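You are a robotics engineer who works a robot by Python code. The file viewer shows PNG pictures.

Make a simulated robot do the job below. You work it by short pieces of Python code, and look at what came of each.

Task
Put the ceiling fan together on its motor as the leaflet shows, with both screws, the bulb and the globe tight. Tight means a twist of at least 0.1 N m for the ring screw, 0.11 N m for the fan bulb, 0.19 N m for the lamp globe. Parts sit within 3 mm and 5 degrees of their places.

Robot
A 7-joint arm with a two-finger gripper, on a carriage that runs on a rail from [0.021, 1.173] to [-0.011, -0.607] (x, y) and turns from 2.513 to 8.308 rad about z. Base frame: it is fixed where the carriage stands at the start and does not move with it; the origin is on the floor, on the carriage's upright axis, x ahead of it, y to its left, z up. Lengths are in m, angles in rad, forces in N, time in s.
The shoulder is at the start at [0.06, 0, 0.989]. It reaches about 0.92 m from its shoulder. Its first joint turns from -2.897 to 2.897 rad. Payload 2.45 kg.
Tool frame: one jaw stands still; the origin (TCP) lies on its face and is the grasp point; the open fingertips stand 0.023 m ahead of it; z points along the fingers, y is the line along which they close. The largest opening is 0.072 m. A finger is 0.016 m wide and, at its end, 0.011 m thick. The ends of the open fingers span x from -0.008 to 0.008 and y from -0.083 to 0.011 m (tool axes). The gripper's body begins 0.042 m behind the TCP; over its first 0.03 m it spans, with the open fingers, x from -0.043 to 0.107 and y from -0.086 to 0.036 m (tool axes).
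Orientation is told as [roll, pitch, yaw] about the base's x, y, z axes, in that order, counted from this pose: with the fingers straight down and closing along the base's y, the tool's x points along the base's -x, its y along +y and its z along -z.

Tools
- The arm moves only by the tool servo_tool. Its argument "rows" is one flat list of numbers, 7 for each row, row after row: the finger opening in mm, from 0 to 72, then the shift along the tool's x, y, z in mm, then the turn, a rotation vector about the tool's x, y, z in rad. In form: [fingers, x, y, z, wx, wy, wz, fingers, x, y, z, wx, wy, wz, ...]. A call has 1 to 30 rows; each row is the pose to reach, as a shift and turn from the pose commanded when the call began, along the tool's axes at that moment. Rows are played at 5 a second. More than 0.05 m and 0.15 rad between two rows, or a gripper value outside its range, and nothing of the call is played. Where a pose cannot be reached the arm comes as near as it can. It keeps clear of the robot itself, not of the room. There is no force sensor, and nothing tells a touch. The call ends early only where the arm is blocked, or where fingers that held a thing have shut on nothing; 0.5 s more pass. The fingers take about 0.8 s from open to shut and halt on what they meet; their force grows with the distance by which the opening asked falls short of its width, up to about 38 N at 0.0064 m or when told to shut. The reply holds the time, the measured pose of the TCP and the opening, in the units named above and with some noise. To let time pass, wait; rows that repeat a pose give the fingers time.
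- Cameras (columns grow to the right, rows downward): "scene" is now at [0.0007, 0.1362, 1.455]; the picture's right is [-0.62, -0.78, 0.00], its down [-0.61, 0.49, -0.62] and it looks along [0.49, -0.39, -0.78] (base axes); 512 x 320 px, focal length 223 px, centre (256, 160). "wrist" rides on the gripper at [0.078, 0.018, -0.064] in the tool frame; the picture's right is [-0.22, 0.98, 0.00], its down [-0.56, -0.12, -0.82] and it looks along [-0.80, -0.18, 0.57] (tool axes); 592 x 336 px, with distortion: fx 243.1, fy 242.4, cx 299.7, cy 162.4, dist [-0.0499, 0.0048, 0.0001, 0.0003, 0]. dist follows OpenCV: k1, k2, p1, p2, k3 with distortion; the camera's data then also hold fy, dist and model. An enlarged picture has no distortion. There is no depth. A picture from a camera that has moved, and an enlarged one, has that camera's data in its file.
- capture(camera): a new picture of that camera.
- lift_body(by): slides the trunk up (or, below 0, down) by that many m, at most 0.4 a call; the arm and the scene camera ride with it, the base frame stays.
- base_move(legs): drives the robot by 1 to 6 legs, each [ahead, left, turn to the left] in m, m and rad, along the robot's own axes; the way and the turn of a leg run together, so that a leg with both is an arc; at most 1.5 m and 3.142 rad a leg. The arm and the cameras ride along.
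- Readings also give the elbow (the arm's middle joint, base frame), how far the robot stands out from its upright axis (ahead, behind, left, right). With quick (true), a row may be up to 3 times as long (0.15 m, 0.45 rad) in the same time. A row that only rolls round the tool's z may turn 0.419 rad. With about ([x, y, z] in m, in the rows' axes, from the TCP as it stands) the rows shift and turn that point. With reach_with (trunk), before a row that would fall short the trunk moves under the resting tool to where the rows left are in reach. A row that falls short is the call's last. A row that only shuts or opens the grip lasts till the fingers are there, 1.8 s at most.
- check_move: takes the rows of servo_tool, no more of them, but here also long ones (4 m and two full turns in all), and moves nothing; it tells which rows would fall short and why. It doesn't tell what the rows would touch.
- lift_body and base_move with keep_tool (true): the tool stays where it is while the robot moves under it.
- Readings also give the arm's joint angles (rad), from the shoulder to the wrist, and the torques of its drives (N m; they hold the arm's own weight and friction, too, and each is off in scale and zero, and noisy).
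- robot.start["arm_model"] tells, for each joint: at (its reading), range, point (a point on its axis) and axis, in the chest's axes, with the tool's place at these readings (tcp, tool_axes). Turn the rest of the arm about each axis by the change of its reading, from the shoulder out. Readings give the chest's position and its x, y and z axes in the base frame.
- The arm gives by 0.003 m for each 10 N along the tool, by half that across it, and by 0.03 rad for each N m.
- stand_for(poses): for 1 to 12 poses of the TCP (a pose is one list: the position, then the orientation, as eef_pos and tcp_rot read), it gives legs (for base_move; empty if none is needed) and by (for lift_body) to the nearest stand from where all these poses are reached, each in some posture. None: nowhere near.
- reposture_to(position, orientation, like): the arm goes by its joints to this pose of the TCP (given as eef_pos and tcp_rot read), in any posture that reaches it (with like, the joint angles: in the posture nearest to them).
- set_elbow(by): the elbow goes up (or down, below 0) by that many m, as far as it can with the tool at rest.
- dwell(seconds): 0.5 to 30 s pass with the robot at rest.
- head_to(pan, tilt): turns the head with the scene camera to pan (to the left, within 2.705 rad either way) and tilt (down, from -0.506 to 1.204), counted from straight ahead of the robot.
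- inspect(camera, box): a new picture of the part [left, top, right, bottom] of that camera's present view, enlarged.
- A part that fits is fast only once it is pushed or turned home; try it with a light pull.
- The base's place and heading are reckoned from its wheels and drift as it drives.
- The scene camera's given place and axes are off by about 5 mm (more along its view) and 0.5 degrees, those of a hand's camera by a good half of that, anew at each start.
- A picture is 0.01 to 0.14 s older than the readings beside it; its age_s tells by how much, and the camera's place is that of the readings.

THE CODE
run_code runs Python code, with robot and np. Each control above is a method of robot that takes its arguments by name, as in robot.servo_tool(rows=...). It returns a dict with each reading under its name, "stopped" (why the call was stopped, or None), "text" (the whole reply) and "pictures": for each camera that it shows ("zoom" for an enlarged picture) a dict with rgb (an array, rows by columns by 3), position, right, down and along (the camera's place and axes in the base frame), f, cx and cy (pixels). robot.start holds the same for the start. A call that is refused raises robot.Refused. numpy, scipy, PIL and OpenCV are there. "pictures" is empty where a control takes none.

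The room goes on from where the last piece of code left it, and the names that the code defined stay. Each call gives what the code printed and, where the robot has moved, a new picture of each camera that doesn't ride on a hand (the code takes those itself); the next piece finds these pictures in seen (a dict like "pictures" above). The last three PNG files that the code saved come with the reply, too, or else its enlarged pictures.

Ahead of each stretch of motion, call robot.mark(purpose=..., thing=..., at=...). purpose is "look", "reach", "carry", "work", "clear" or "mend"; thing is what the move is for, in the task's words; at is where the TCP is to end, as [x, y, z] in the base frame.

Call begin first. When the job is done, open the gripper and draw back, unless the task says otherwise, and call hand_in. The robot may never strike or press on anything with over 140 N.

Request:
begin()

```text
The code runs in /workdir/runs/start0.
time: 0.0
eef_pos: [0.1462, -0.4023, 1.0993]
tcp_rot: [-0.001, 0.001, 0.0]
grip_width: 0.0723
joint angles: [1.508, 0.159, 0.169, 1.854, -0.405, 1.337, -1.705]
joint torques: [1.41, -13.19, 0.62, -10.18, 0.0, -0.14, 0.32]
elbow: [0.072, -0.1016, 1.3843]
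trunk travel left (down, up): [-0.472, 0.118]
robot x, y, heading: [0.0044, -0.0027, 0.001]
stands out: [0.218, 0.228, 1.385, 0.819]
chest position: [0.0011, 0.0004, 0.9887]
chest axes: [[1.0, 0.0, 0.0], [0.0, 1.0, 0.0], [0.0, 0.0, 1.0]]
head pan, tilt: [-0.672, 0.901]
at 0 s; pictures: scene
```

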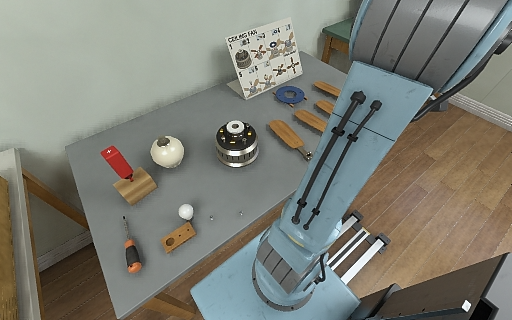

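```python
import numpy as np, json
from PIL import Image
print(robot.start.keys())
print(robot.start['text'])
print(robot.start['arm_model'])
p=robot.start['pictures']['scene']
print({k:v for k,v in p.items() if k!='rgb'})
r=robot.inspect(camera='scene',box=[220,15,310,105])
z=r['pictures']['zoom'];print(z['rgb'].shape,{k:v for k,v in z.items() if k!='rgb'})
print(r['text'])
```

```text
dict_keys(['stopped', 'text', 'time', 'eef_pos', 'tcp_rot', 'grip_width', 'joint angles', 'joint torques', 'elbow', 'trunk travel left (down, up)', 'robot x, y, heading', 'stands out', 'chest position', 'chest axes', 'head pan, tilt', 'pictures', 'arm_model'])
time: 0.0
eef_pos: [0.1462, -0.4023, 1.0993]
tcp_rot: [-0.001, 0.001, 0.0]
grip_width: 0.0723
joint angles: [1.508, 0.159, 0.169, 1.854, -0.405, 1.337, -1.705]
joint torques: [1.41, -13.19, 0.62, -10.18, 0.0, -0.14, 0.32]
elbow: [0.072, -0.1016, 1.3843]
trunk travel left (down, up): [-0.472, 0.118]
robot x, y, heading: [0.0044, -0.0027, 0.001]
stands out: [0.218, 0.228, 1.385, 0.819]
chest position: [0.0011, 0.0004, 0.9887]
chest axes: [[1.0, 0.0, 0.0], [0.0, 1.0, 0.0], [0.0, 0.0, 1.0]]
head pan, tilt: [-0.672, 0.901]
{'at': [1.50849, 0.15813, 0.16947, 1.85319, -0.40527, 1.3364, -1.70431], 'range': [[-2.86234, 2.86234], [-1.46608, 2.05949], [-2.56563, 2.56563], [0.03491, 2.56563], [-2.86234, 2.86234], [-2.86234, 2.86234], [-3.00197, 3.00197]], 'point': [[0.06, 0.0, -0.1684], [0.06, 0.0, 0.0], [0.0612, -0.0191, 0.1202], [0.0728, -0.1005, 0.3949], [0.0981, -0.2077, 0.3855], [0.146, -0.4015, 0.2921], [0.146, -0.4015, 0.2221]], 'axis': [[0.0, 0.0, -1.0], [0.9981, 0.0624, 0.0], [0.0098, -0.1571, 0.9875], [0.9734, 0.2277, 0.0265], [0.2172, -0.8792, -0.4241], [0.8582, -0.1156, -0.5001], [0.0001, -0.0001, -1.0]], 'slides': [False, False, False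, False, False, False, False], 'tcp': [0.146, -0.4015, 0.1105], 'tool_axes': [[-1.0, 0.0003, -0.0001], [0.0003, 1.0, -0.0001], [0.0001, -0.0001, -1.0]]}
{'position': array([7.000e-04, 1.362e-01, 1.455e+00]), 'right': array([-0.6231, -0.7822,  0.    ]), 'down': array([-0.6132,  0.4885, -0.6208]), 'along': array([ 0.4855, -0.3868, -0.784 ]), 'f': 222.9, 'cx': 256.0, 'cy': 160.0, 'age_s': 0.054}
(320, 512, 3) {'position': array([7.000e-04, 1.362e-01, 1.455e+00]), 'right': array([-0.6231, -0.7822,  0.    ]), 'down': array([-0.6132,  0.4885, -0.6208]), 'along': array([ 0.4855, -0.3868, -0.784 ]), 'f': 792.4, 'cx': 224.0, 'cy': 515.6, 'age_s': 0.054}
3.55 times; it has an f, cx and cy of its own
at 0 s; pictures: 002_zoom.png
```

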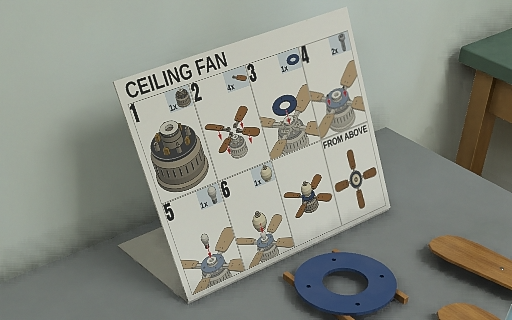

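```python
import cv2
def zoom(cam,box,name=None,scale=2):
    r=robot.inspect(camera=cam,box=list(box))
    z=r['pictures']['zoom']
    if name:
        im=Image.fromarray(z['rgb']); im=im.resize((im.width*scale,im.height*scale),Image.LANCZOS); im.save(name)
    return z
z1=zoom('scene',[225,28,275,68],'a.png',3)
z2=zoom('scene',[258,20,308,60],'b.png',3)
z3=zoom('scene',[240,55,305,100],'c.png',3)
print(z1['f'],z3['f'])
```

```text
1783.0 1584.8
at 0 s; pictures: a.png, b.png, c.png
```

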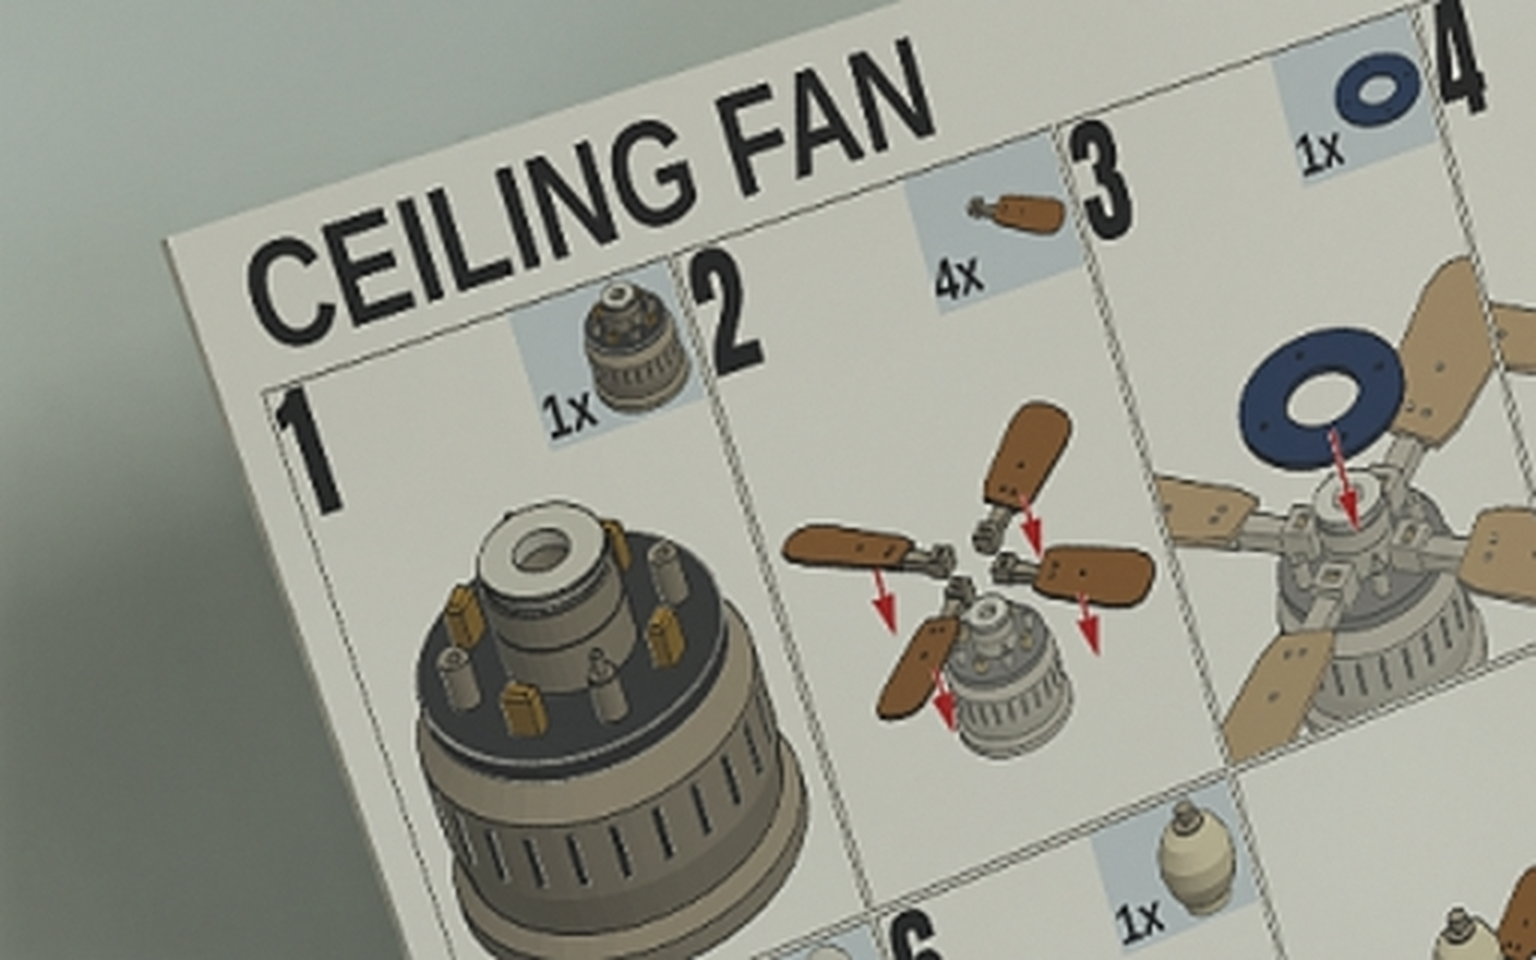

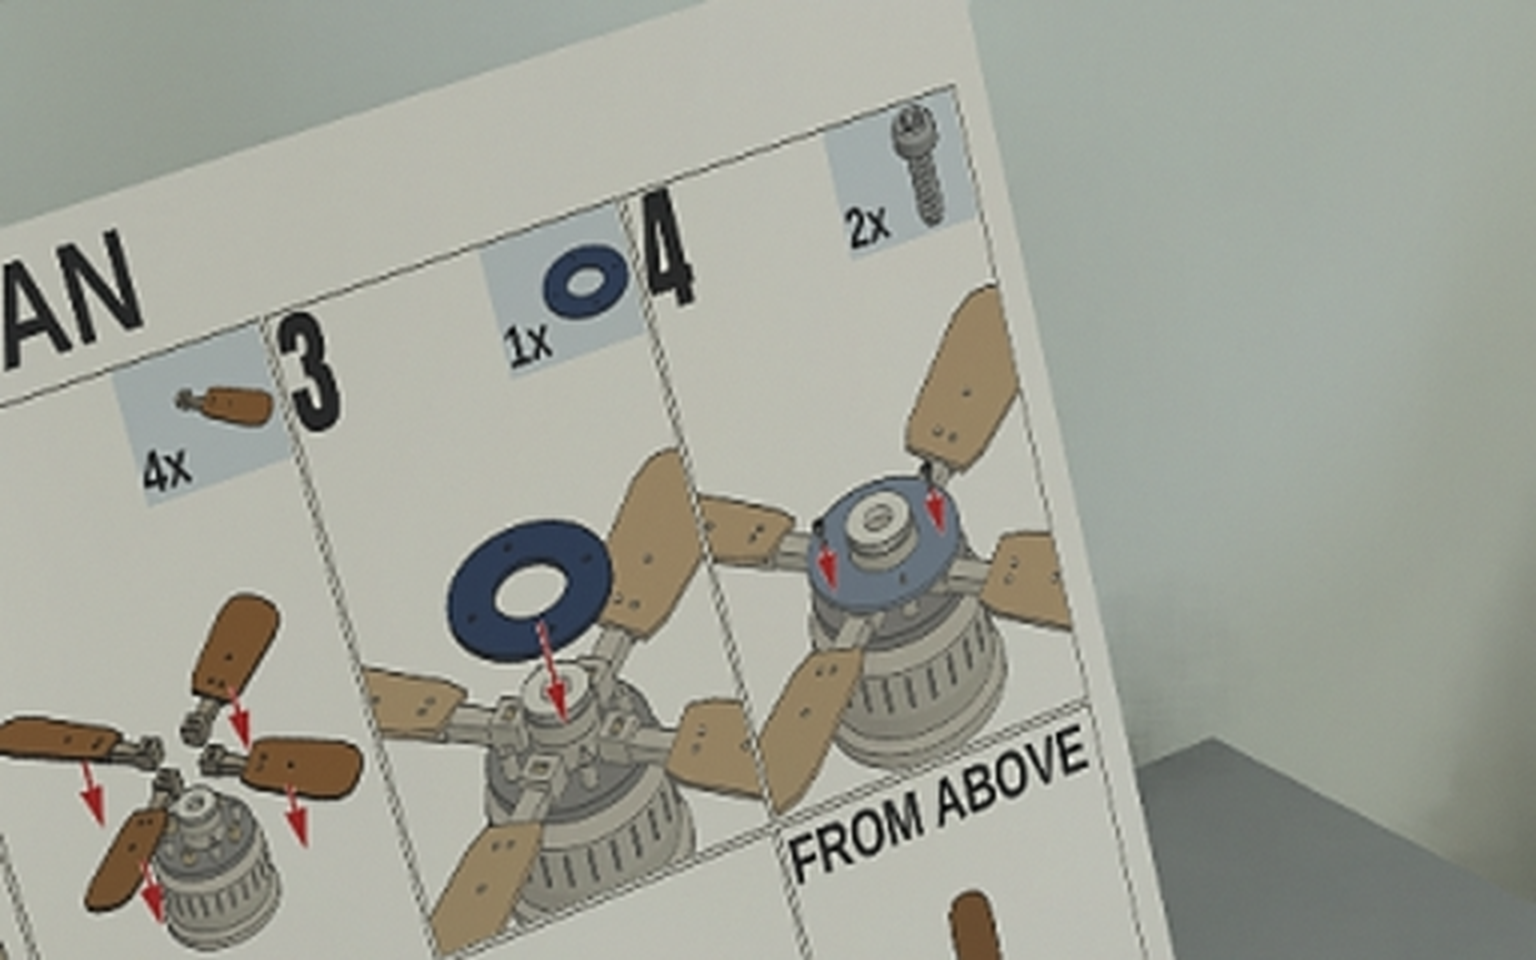

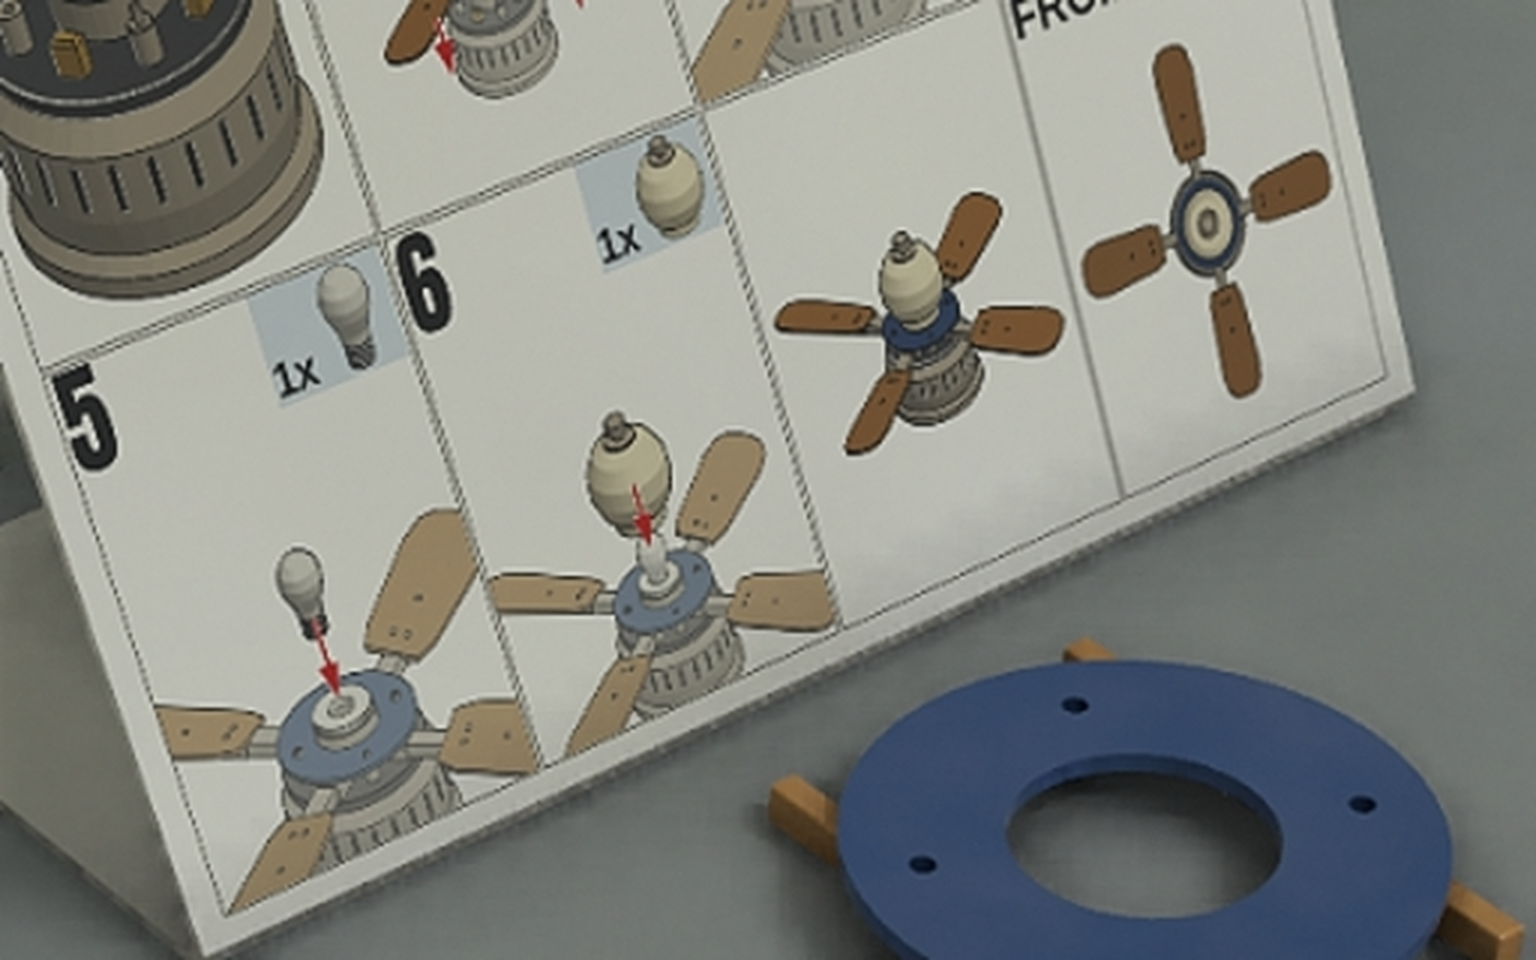

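```python
zm=zoom('scene',[205,115,270,172],'a.png',3)
zb=zoom('scene',[260,75,360,170],'b.png',3)
zl=zoom('scene',[90,125,260,280],'c.png',3)
```

```text
at 0 s; pictures: a.png, b.png, c.png
```

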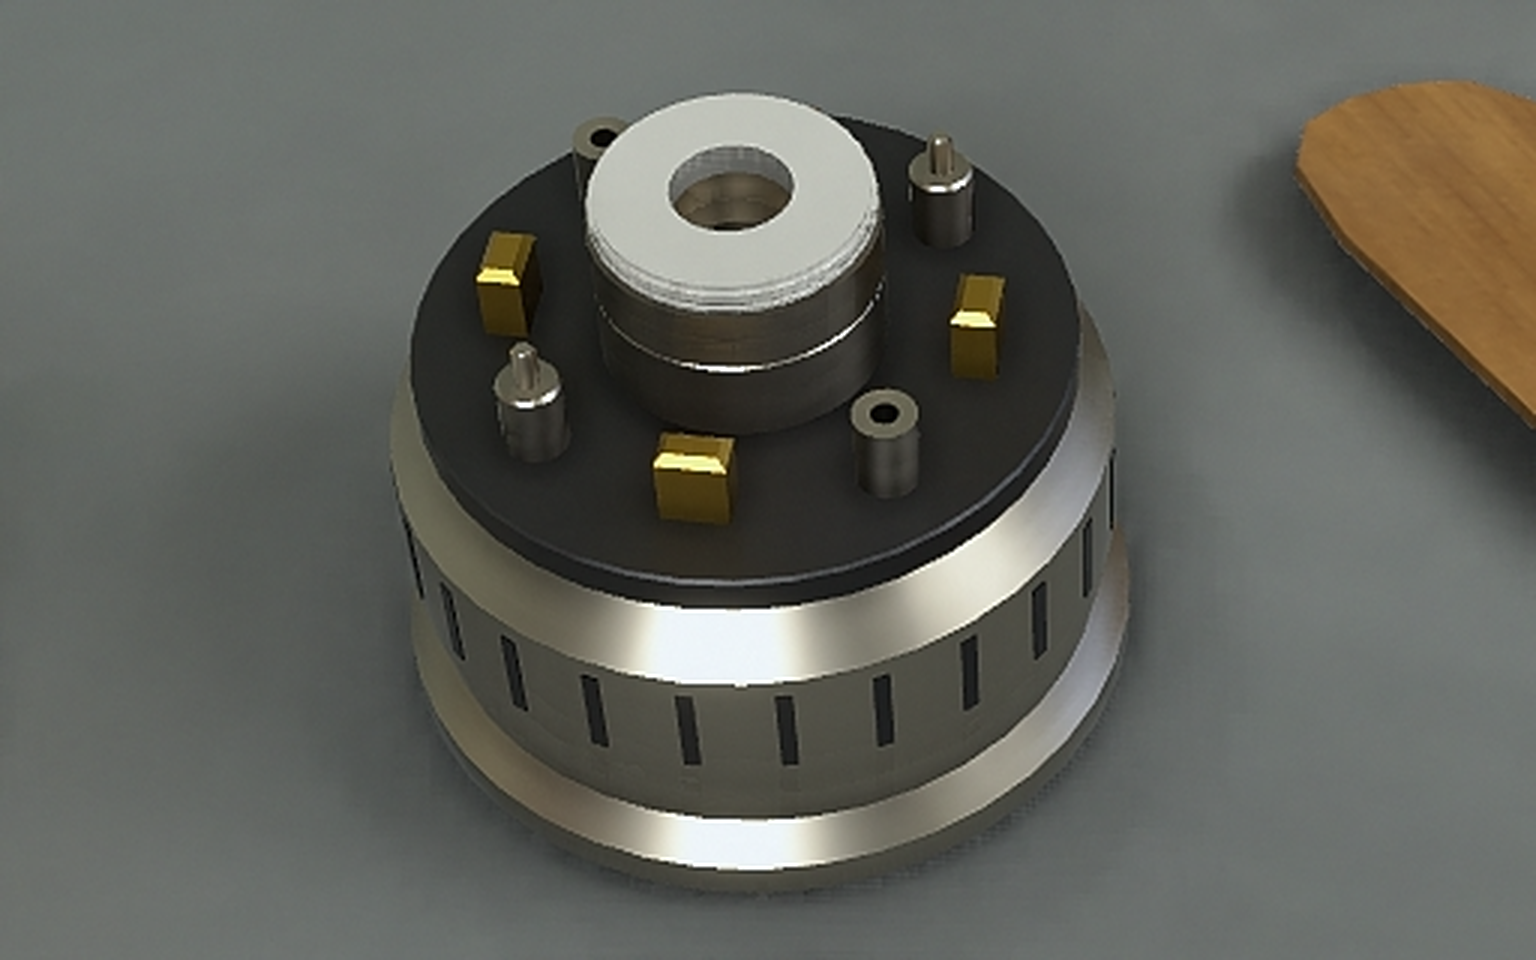

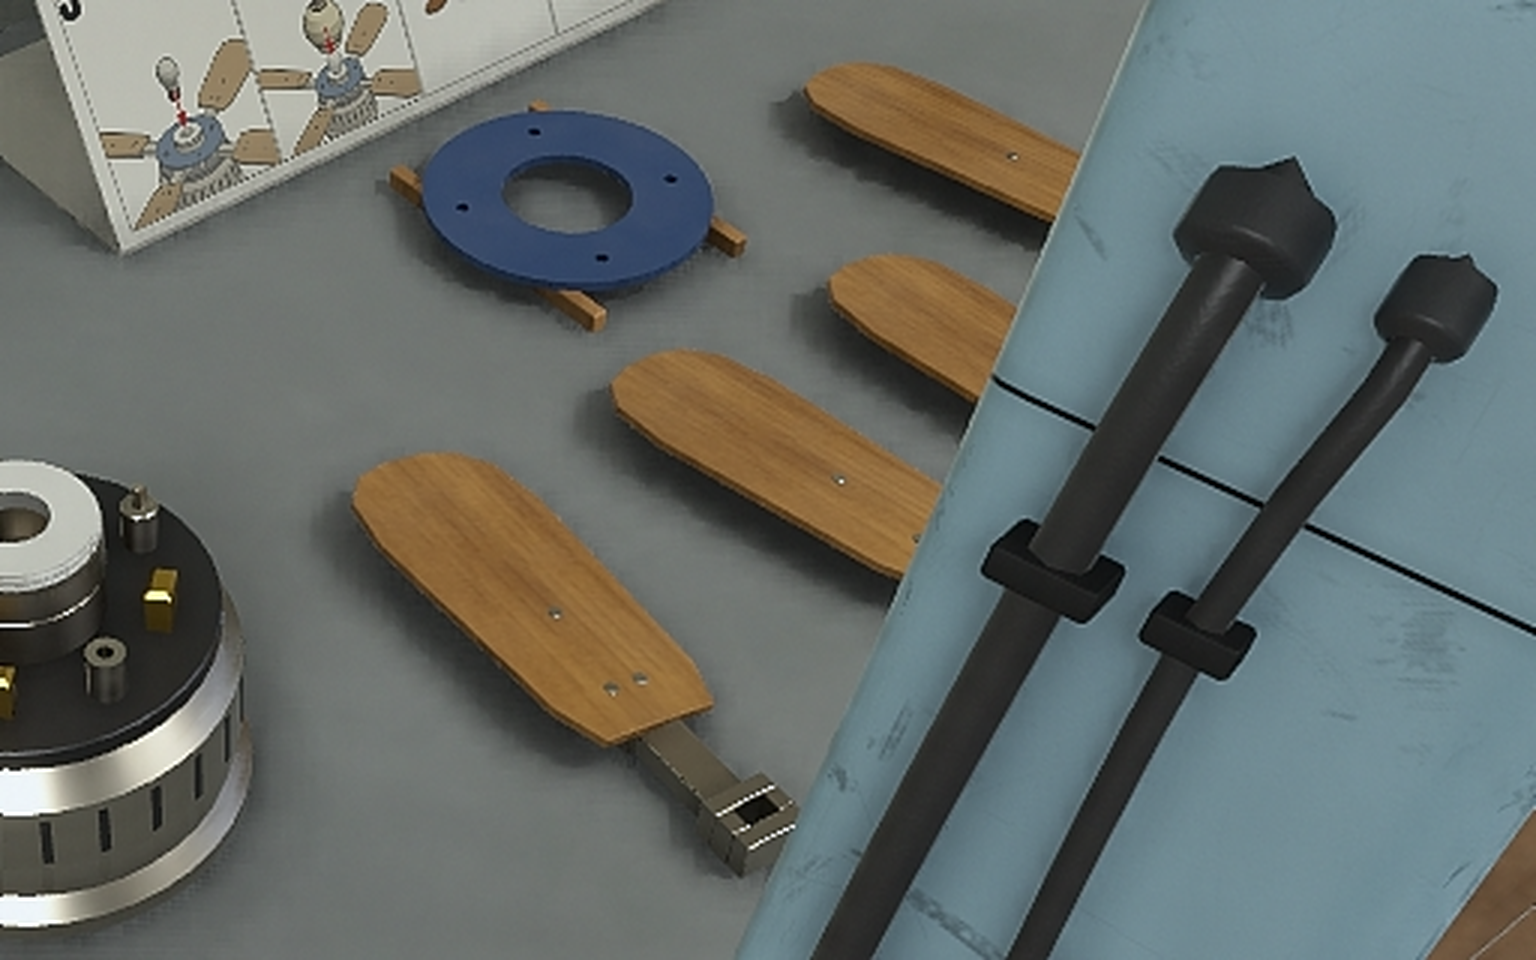

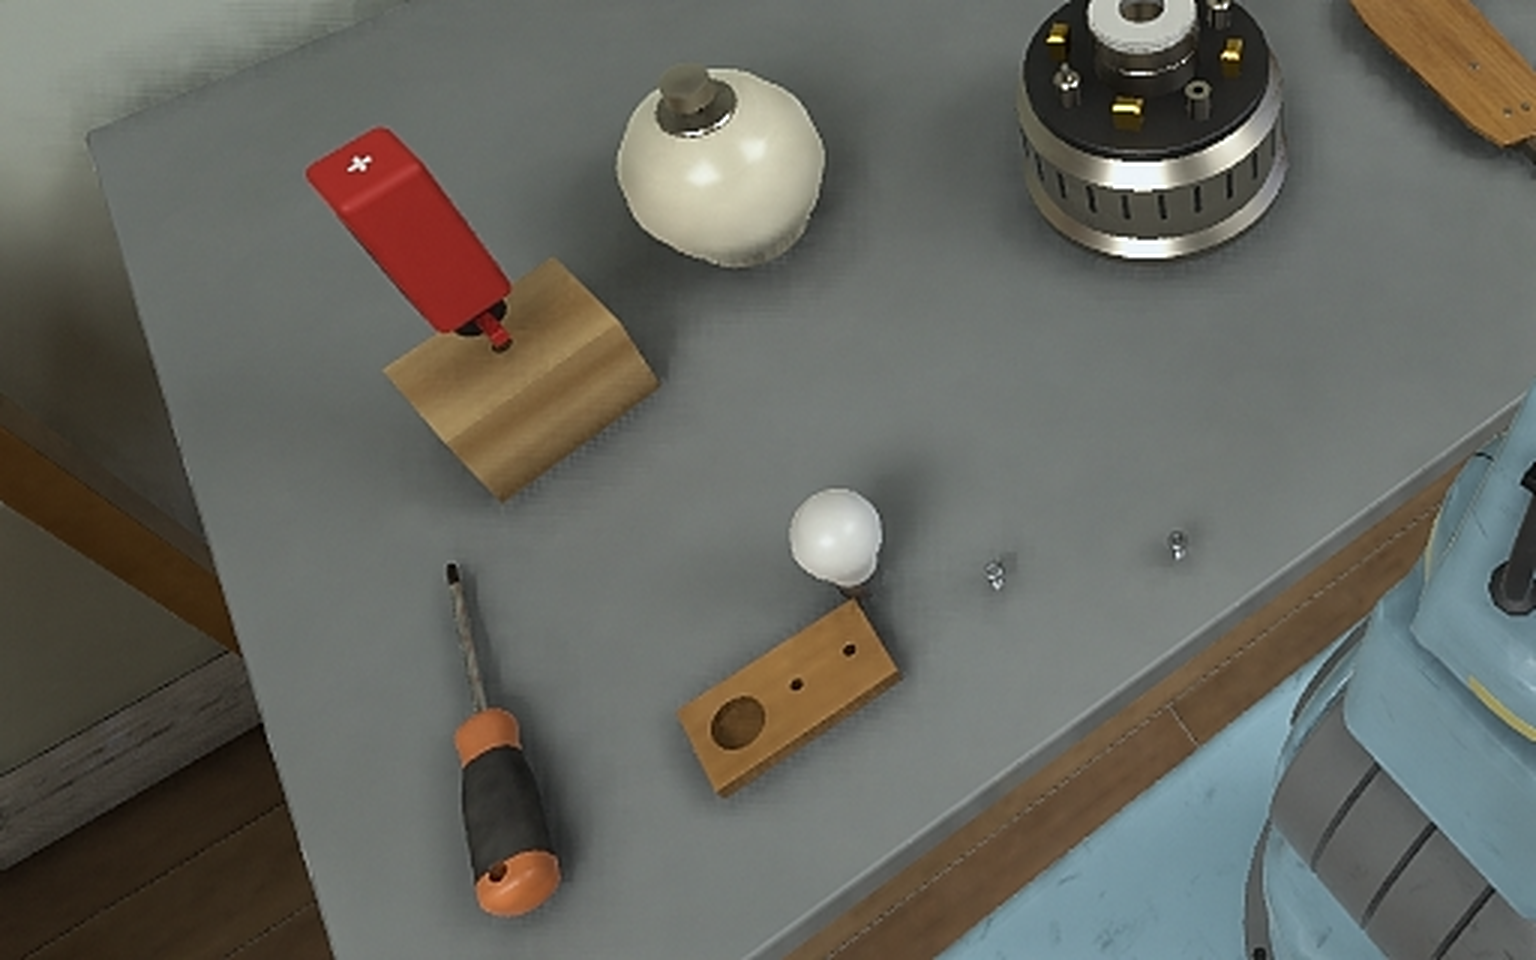

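```python
zs=zoom('scene',[200,195,255,235],'a.png',3)
zbu=zoom('scene',[155,195,220,260],'b.png',3)
zd=zoom('scene',[90,140,170,210],'c.png',3)
```

```text
at 0 s; pictures: a.png, b.png, c.png
```

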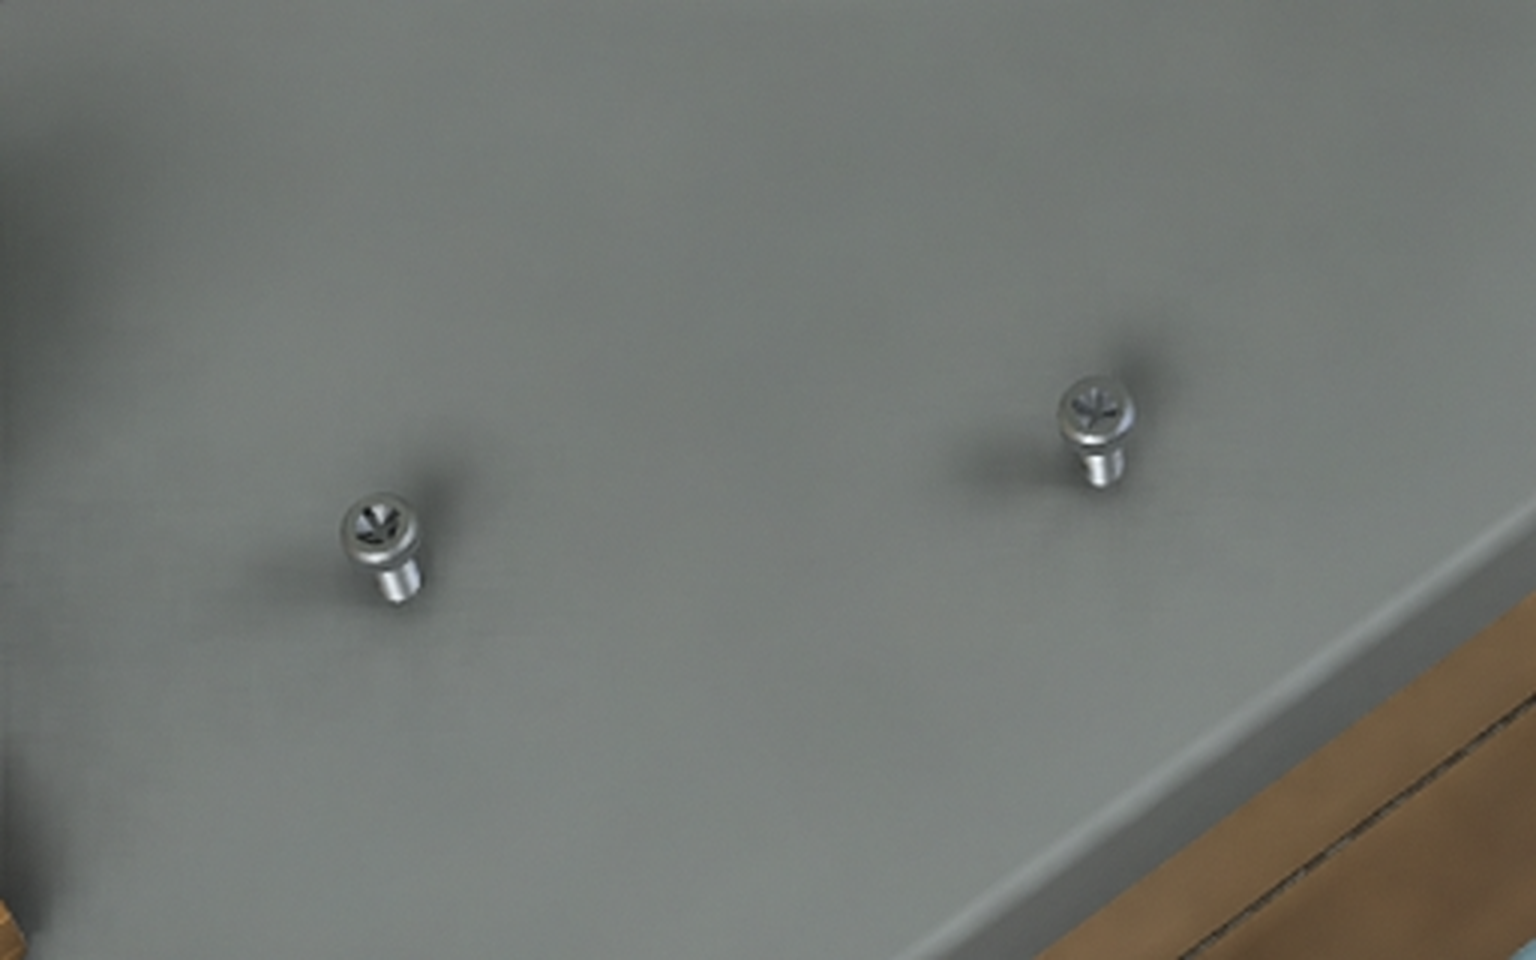

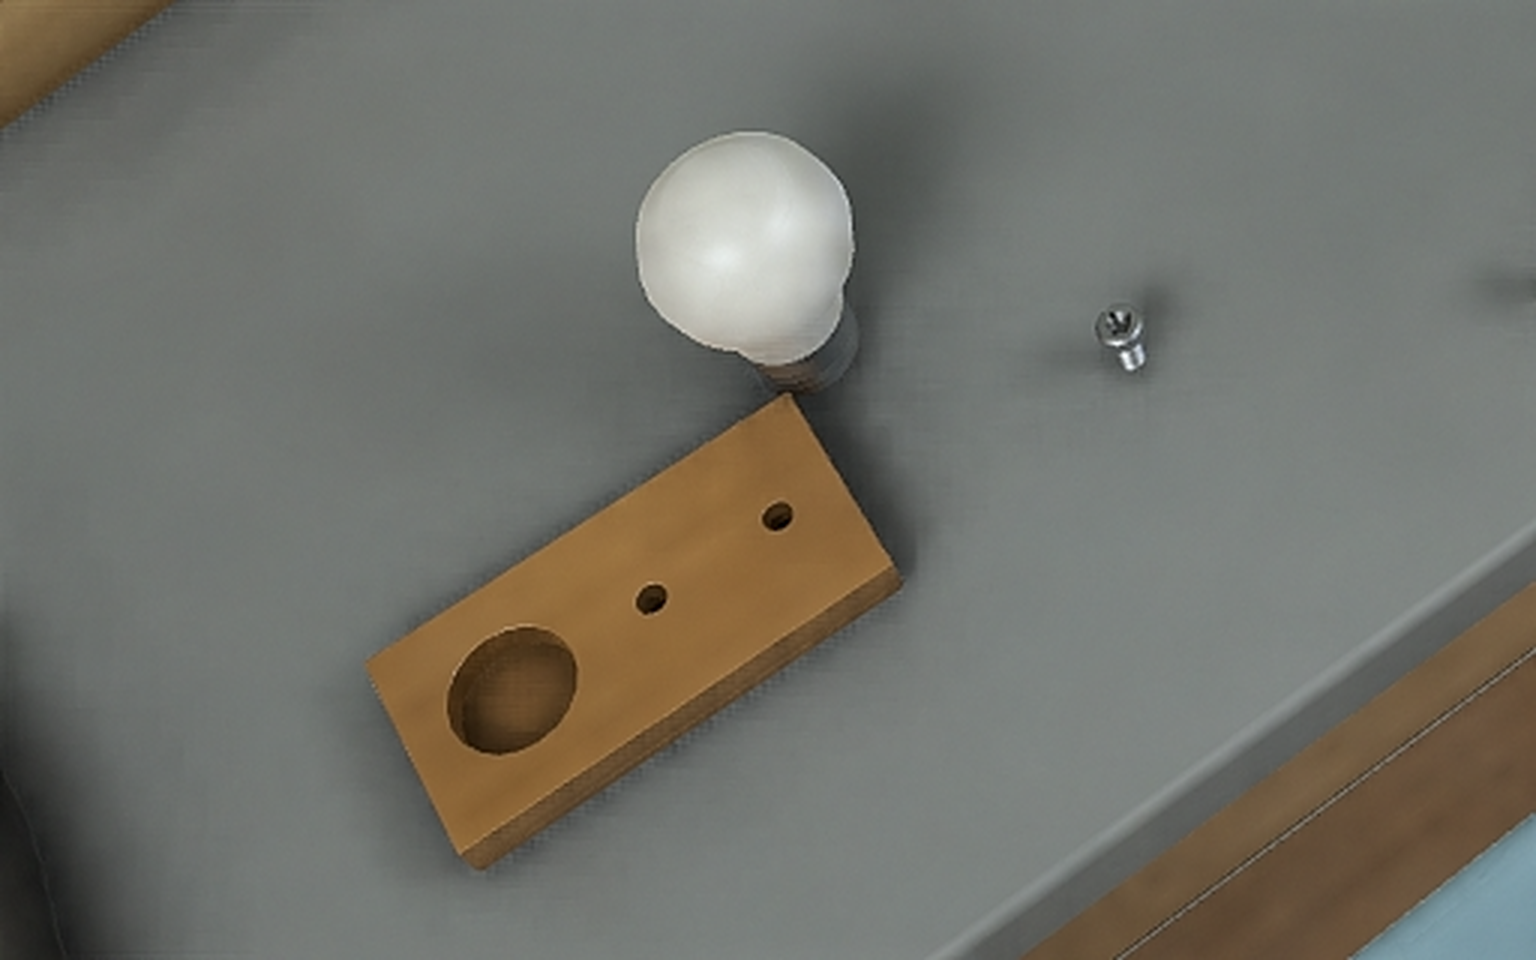

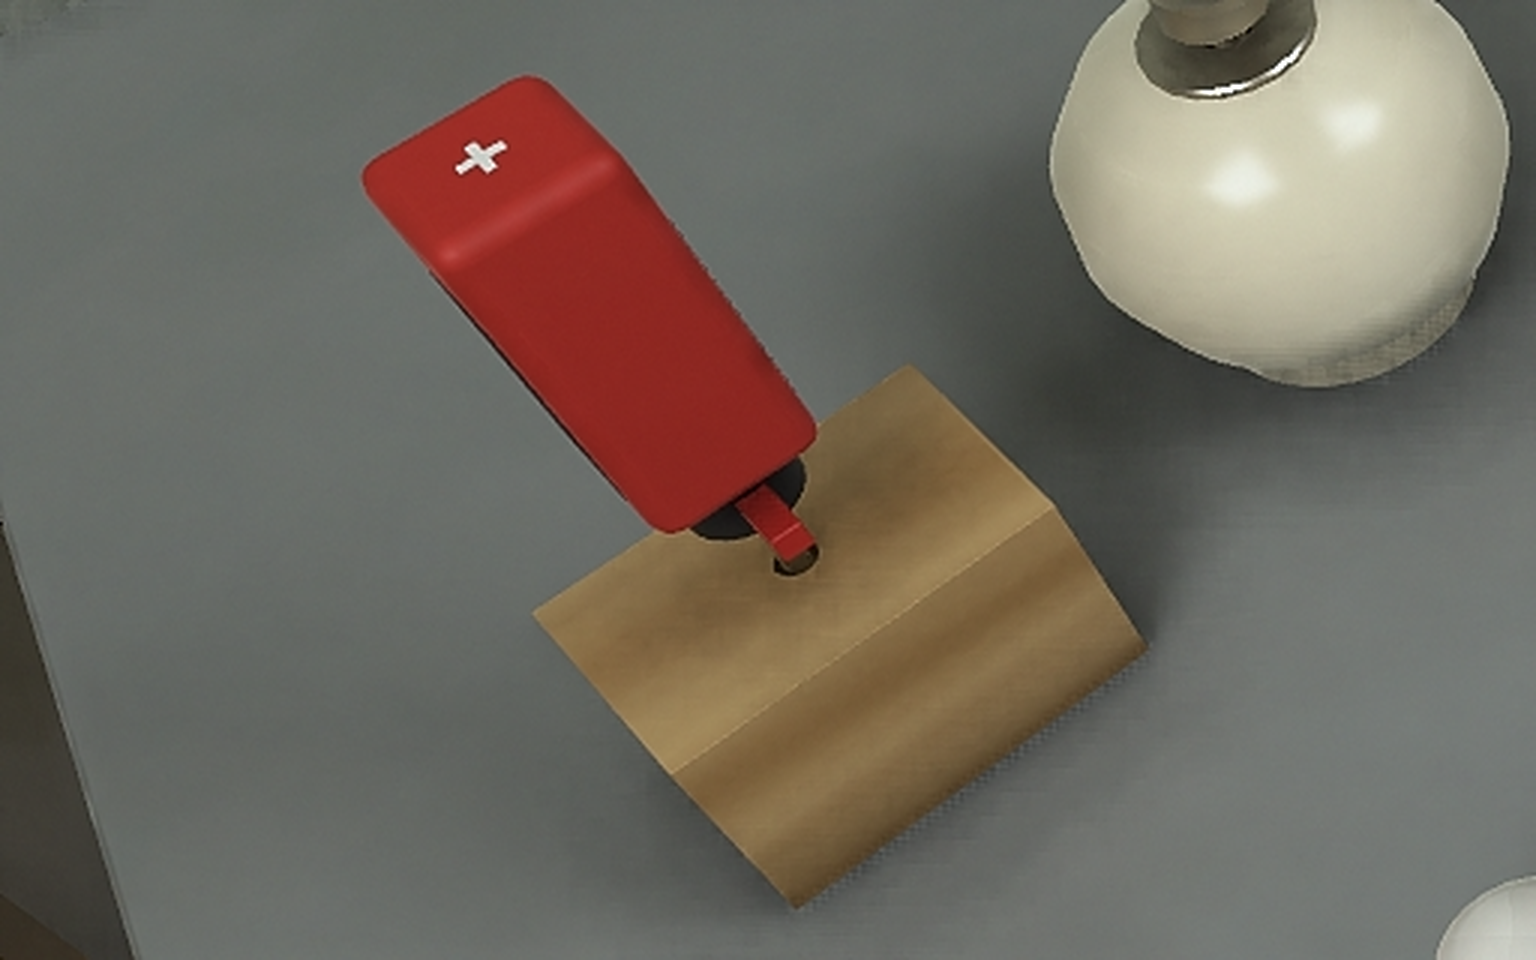

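```python
r=robot.capture(camera='wrist')
w0=r['pictures']['wrist'];print({k:v for k,v in w0.items() if k!='rgb'}); print(r['text'])
Image.fromarray(w0['rgb']).resize((1184,672),Image.LANCZOS).save('a.png')
z=zoom('scene',[110,210,150,275],'b.png',2)
z=zoom('scene',[115,165,150,195],'c.png',2)
```

```text
{'position': array([ 0.0676, -0.3848,  1.1629]), 'right': array([ 2.186e-01,  9.758e-01, -2.000e-04]), 'down': array([ 0.5611, -0.1256,  0.8181]), 'along': array([ 0.7983, -0.179 , -0.5749]), 'f': 243.1, 'cx': 299.7, 'cy': 162.4, 'fy': 242.4, 'dist': array([-0.0499,  0.0048,  0.0001,  0.0003,  0.    ]), 'model': 'radial', 'age_s': 0.045}
taken
at 0 s; pictures: a.png, b.png, c.png
```

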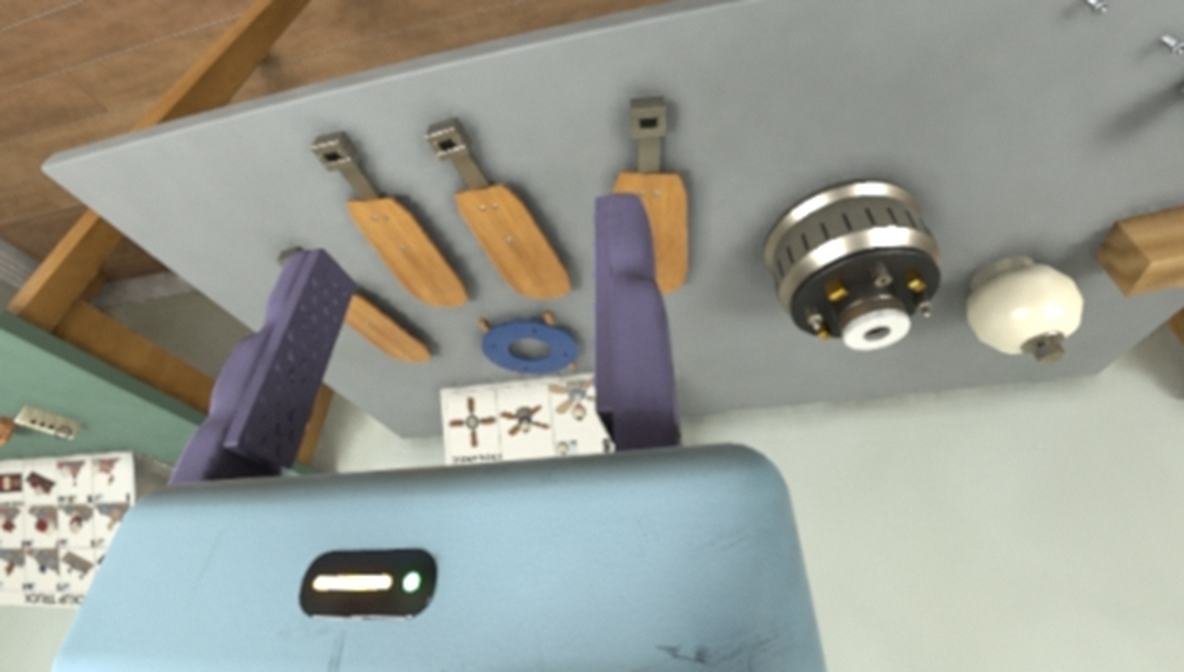

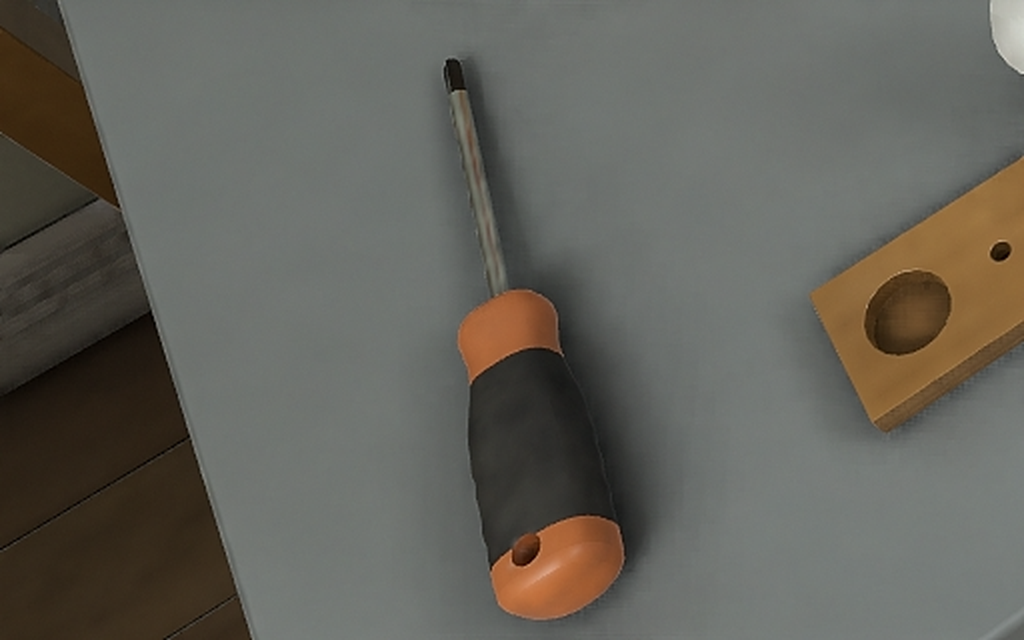

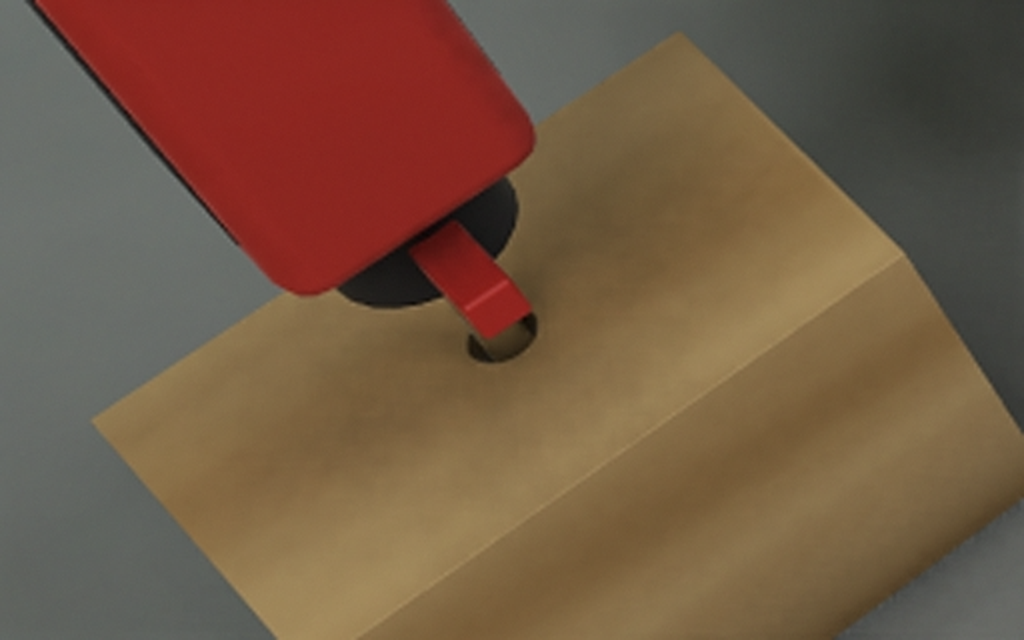

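```python
wm=zoom('wrist',[370,80,490,185],'a.png',3)
wb=zoom('wrist',[280,35,370,155],'b.png',3)
wr=zoom('wrist',[225,145,305,200],'c.png',3)
for z in (wm,wb,wr): print(z['rgb'].shape,{k:v for k,v in z.items() if k!='rgb'})
```

```text
(335, 592, 3) {'position': array([ 0.0676, -0.3848,  1.1629]), 'right': array([ 2.186e-01,  9.758e-01, -2.000e-04]), 'down': array([ 0.5611, -0.1256,  0.8181]), 'along': array([ 0.7983, -0.179 , -0.5749]), 'f': 746.0, 'cx': -115.0, 'cy': 262.8, 'age_s': 0.045}
(335, 592, 3) {'position': array([ 0.0676, -0.3848,  1.1629]), 'right': array([ 2.186e-01,  9.758e-01, -2.000e-04]), 'down': array([ 0.5611, -0.1256,  0.8181]), 'along': array([ 0.7983, -0.179 , -0.5749]), 'f': 662.9, 'cx': 225.6, 'cy': 354.6, 'age_s': 0.045}
(335, 592, 3) {'position': array([ 0.0676, -0.3848,  1.1629]), 'right': array([ 2.186e-01,  9.758e-01, -2.000e-04]), 'down': array([ 0.5611, -0.1256,  0.8181]), 'along': array([ 0.7983, -0.179 , -0.5749]), 'f': 1464.2, 'cx': 506.3, 'cy': 105.8, 'age_s': 0.045}
at 0 s; pictures: a.png, b.png, c.png
```

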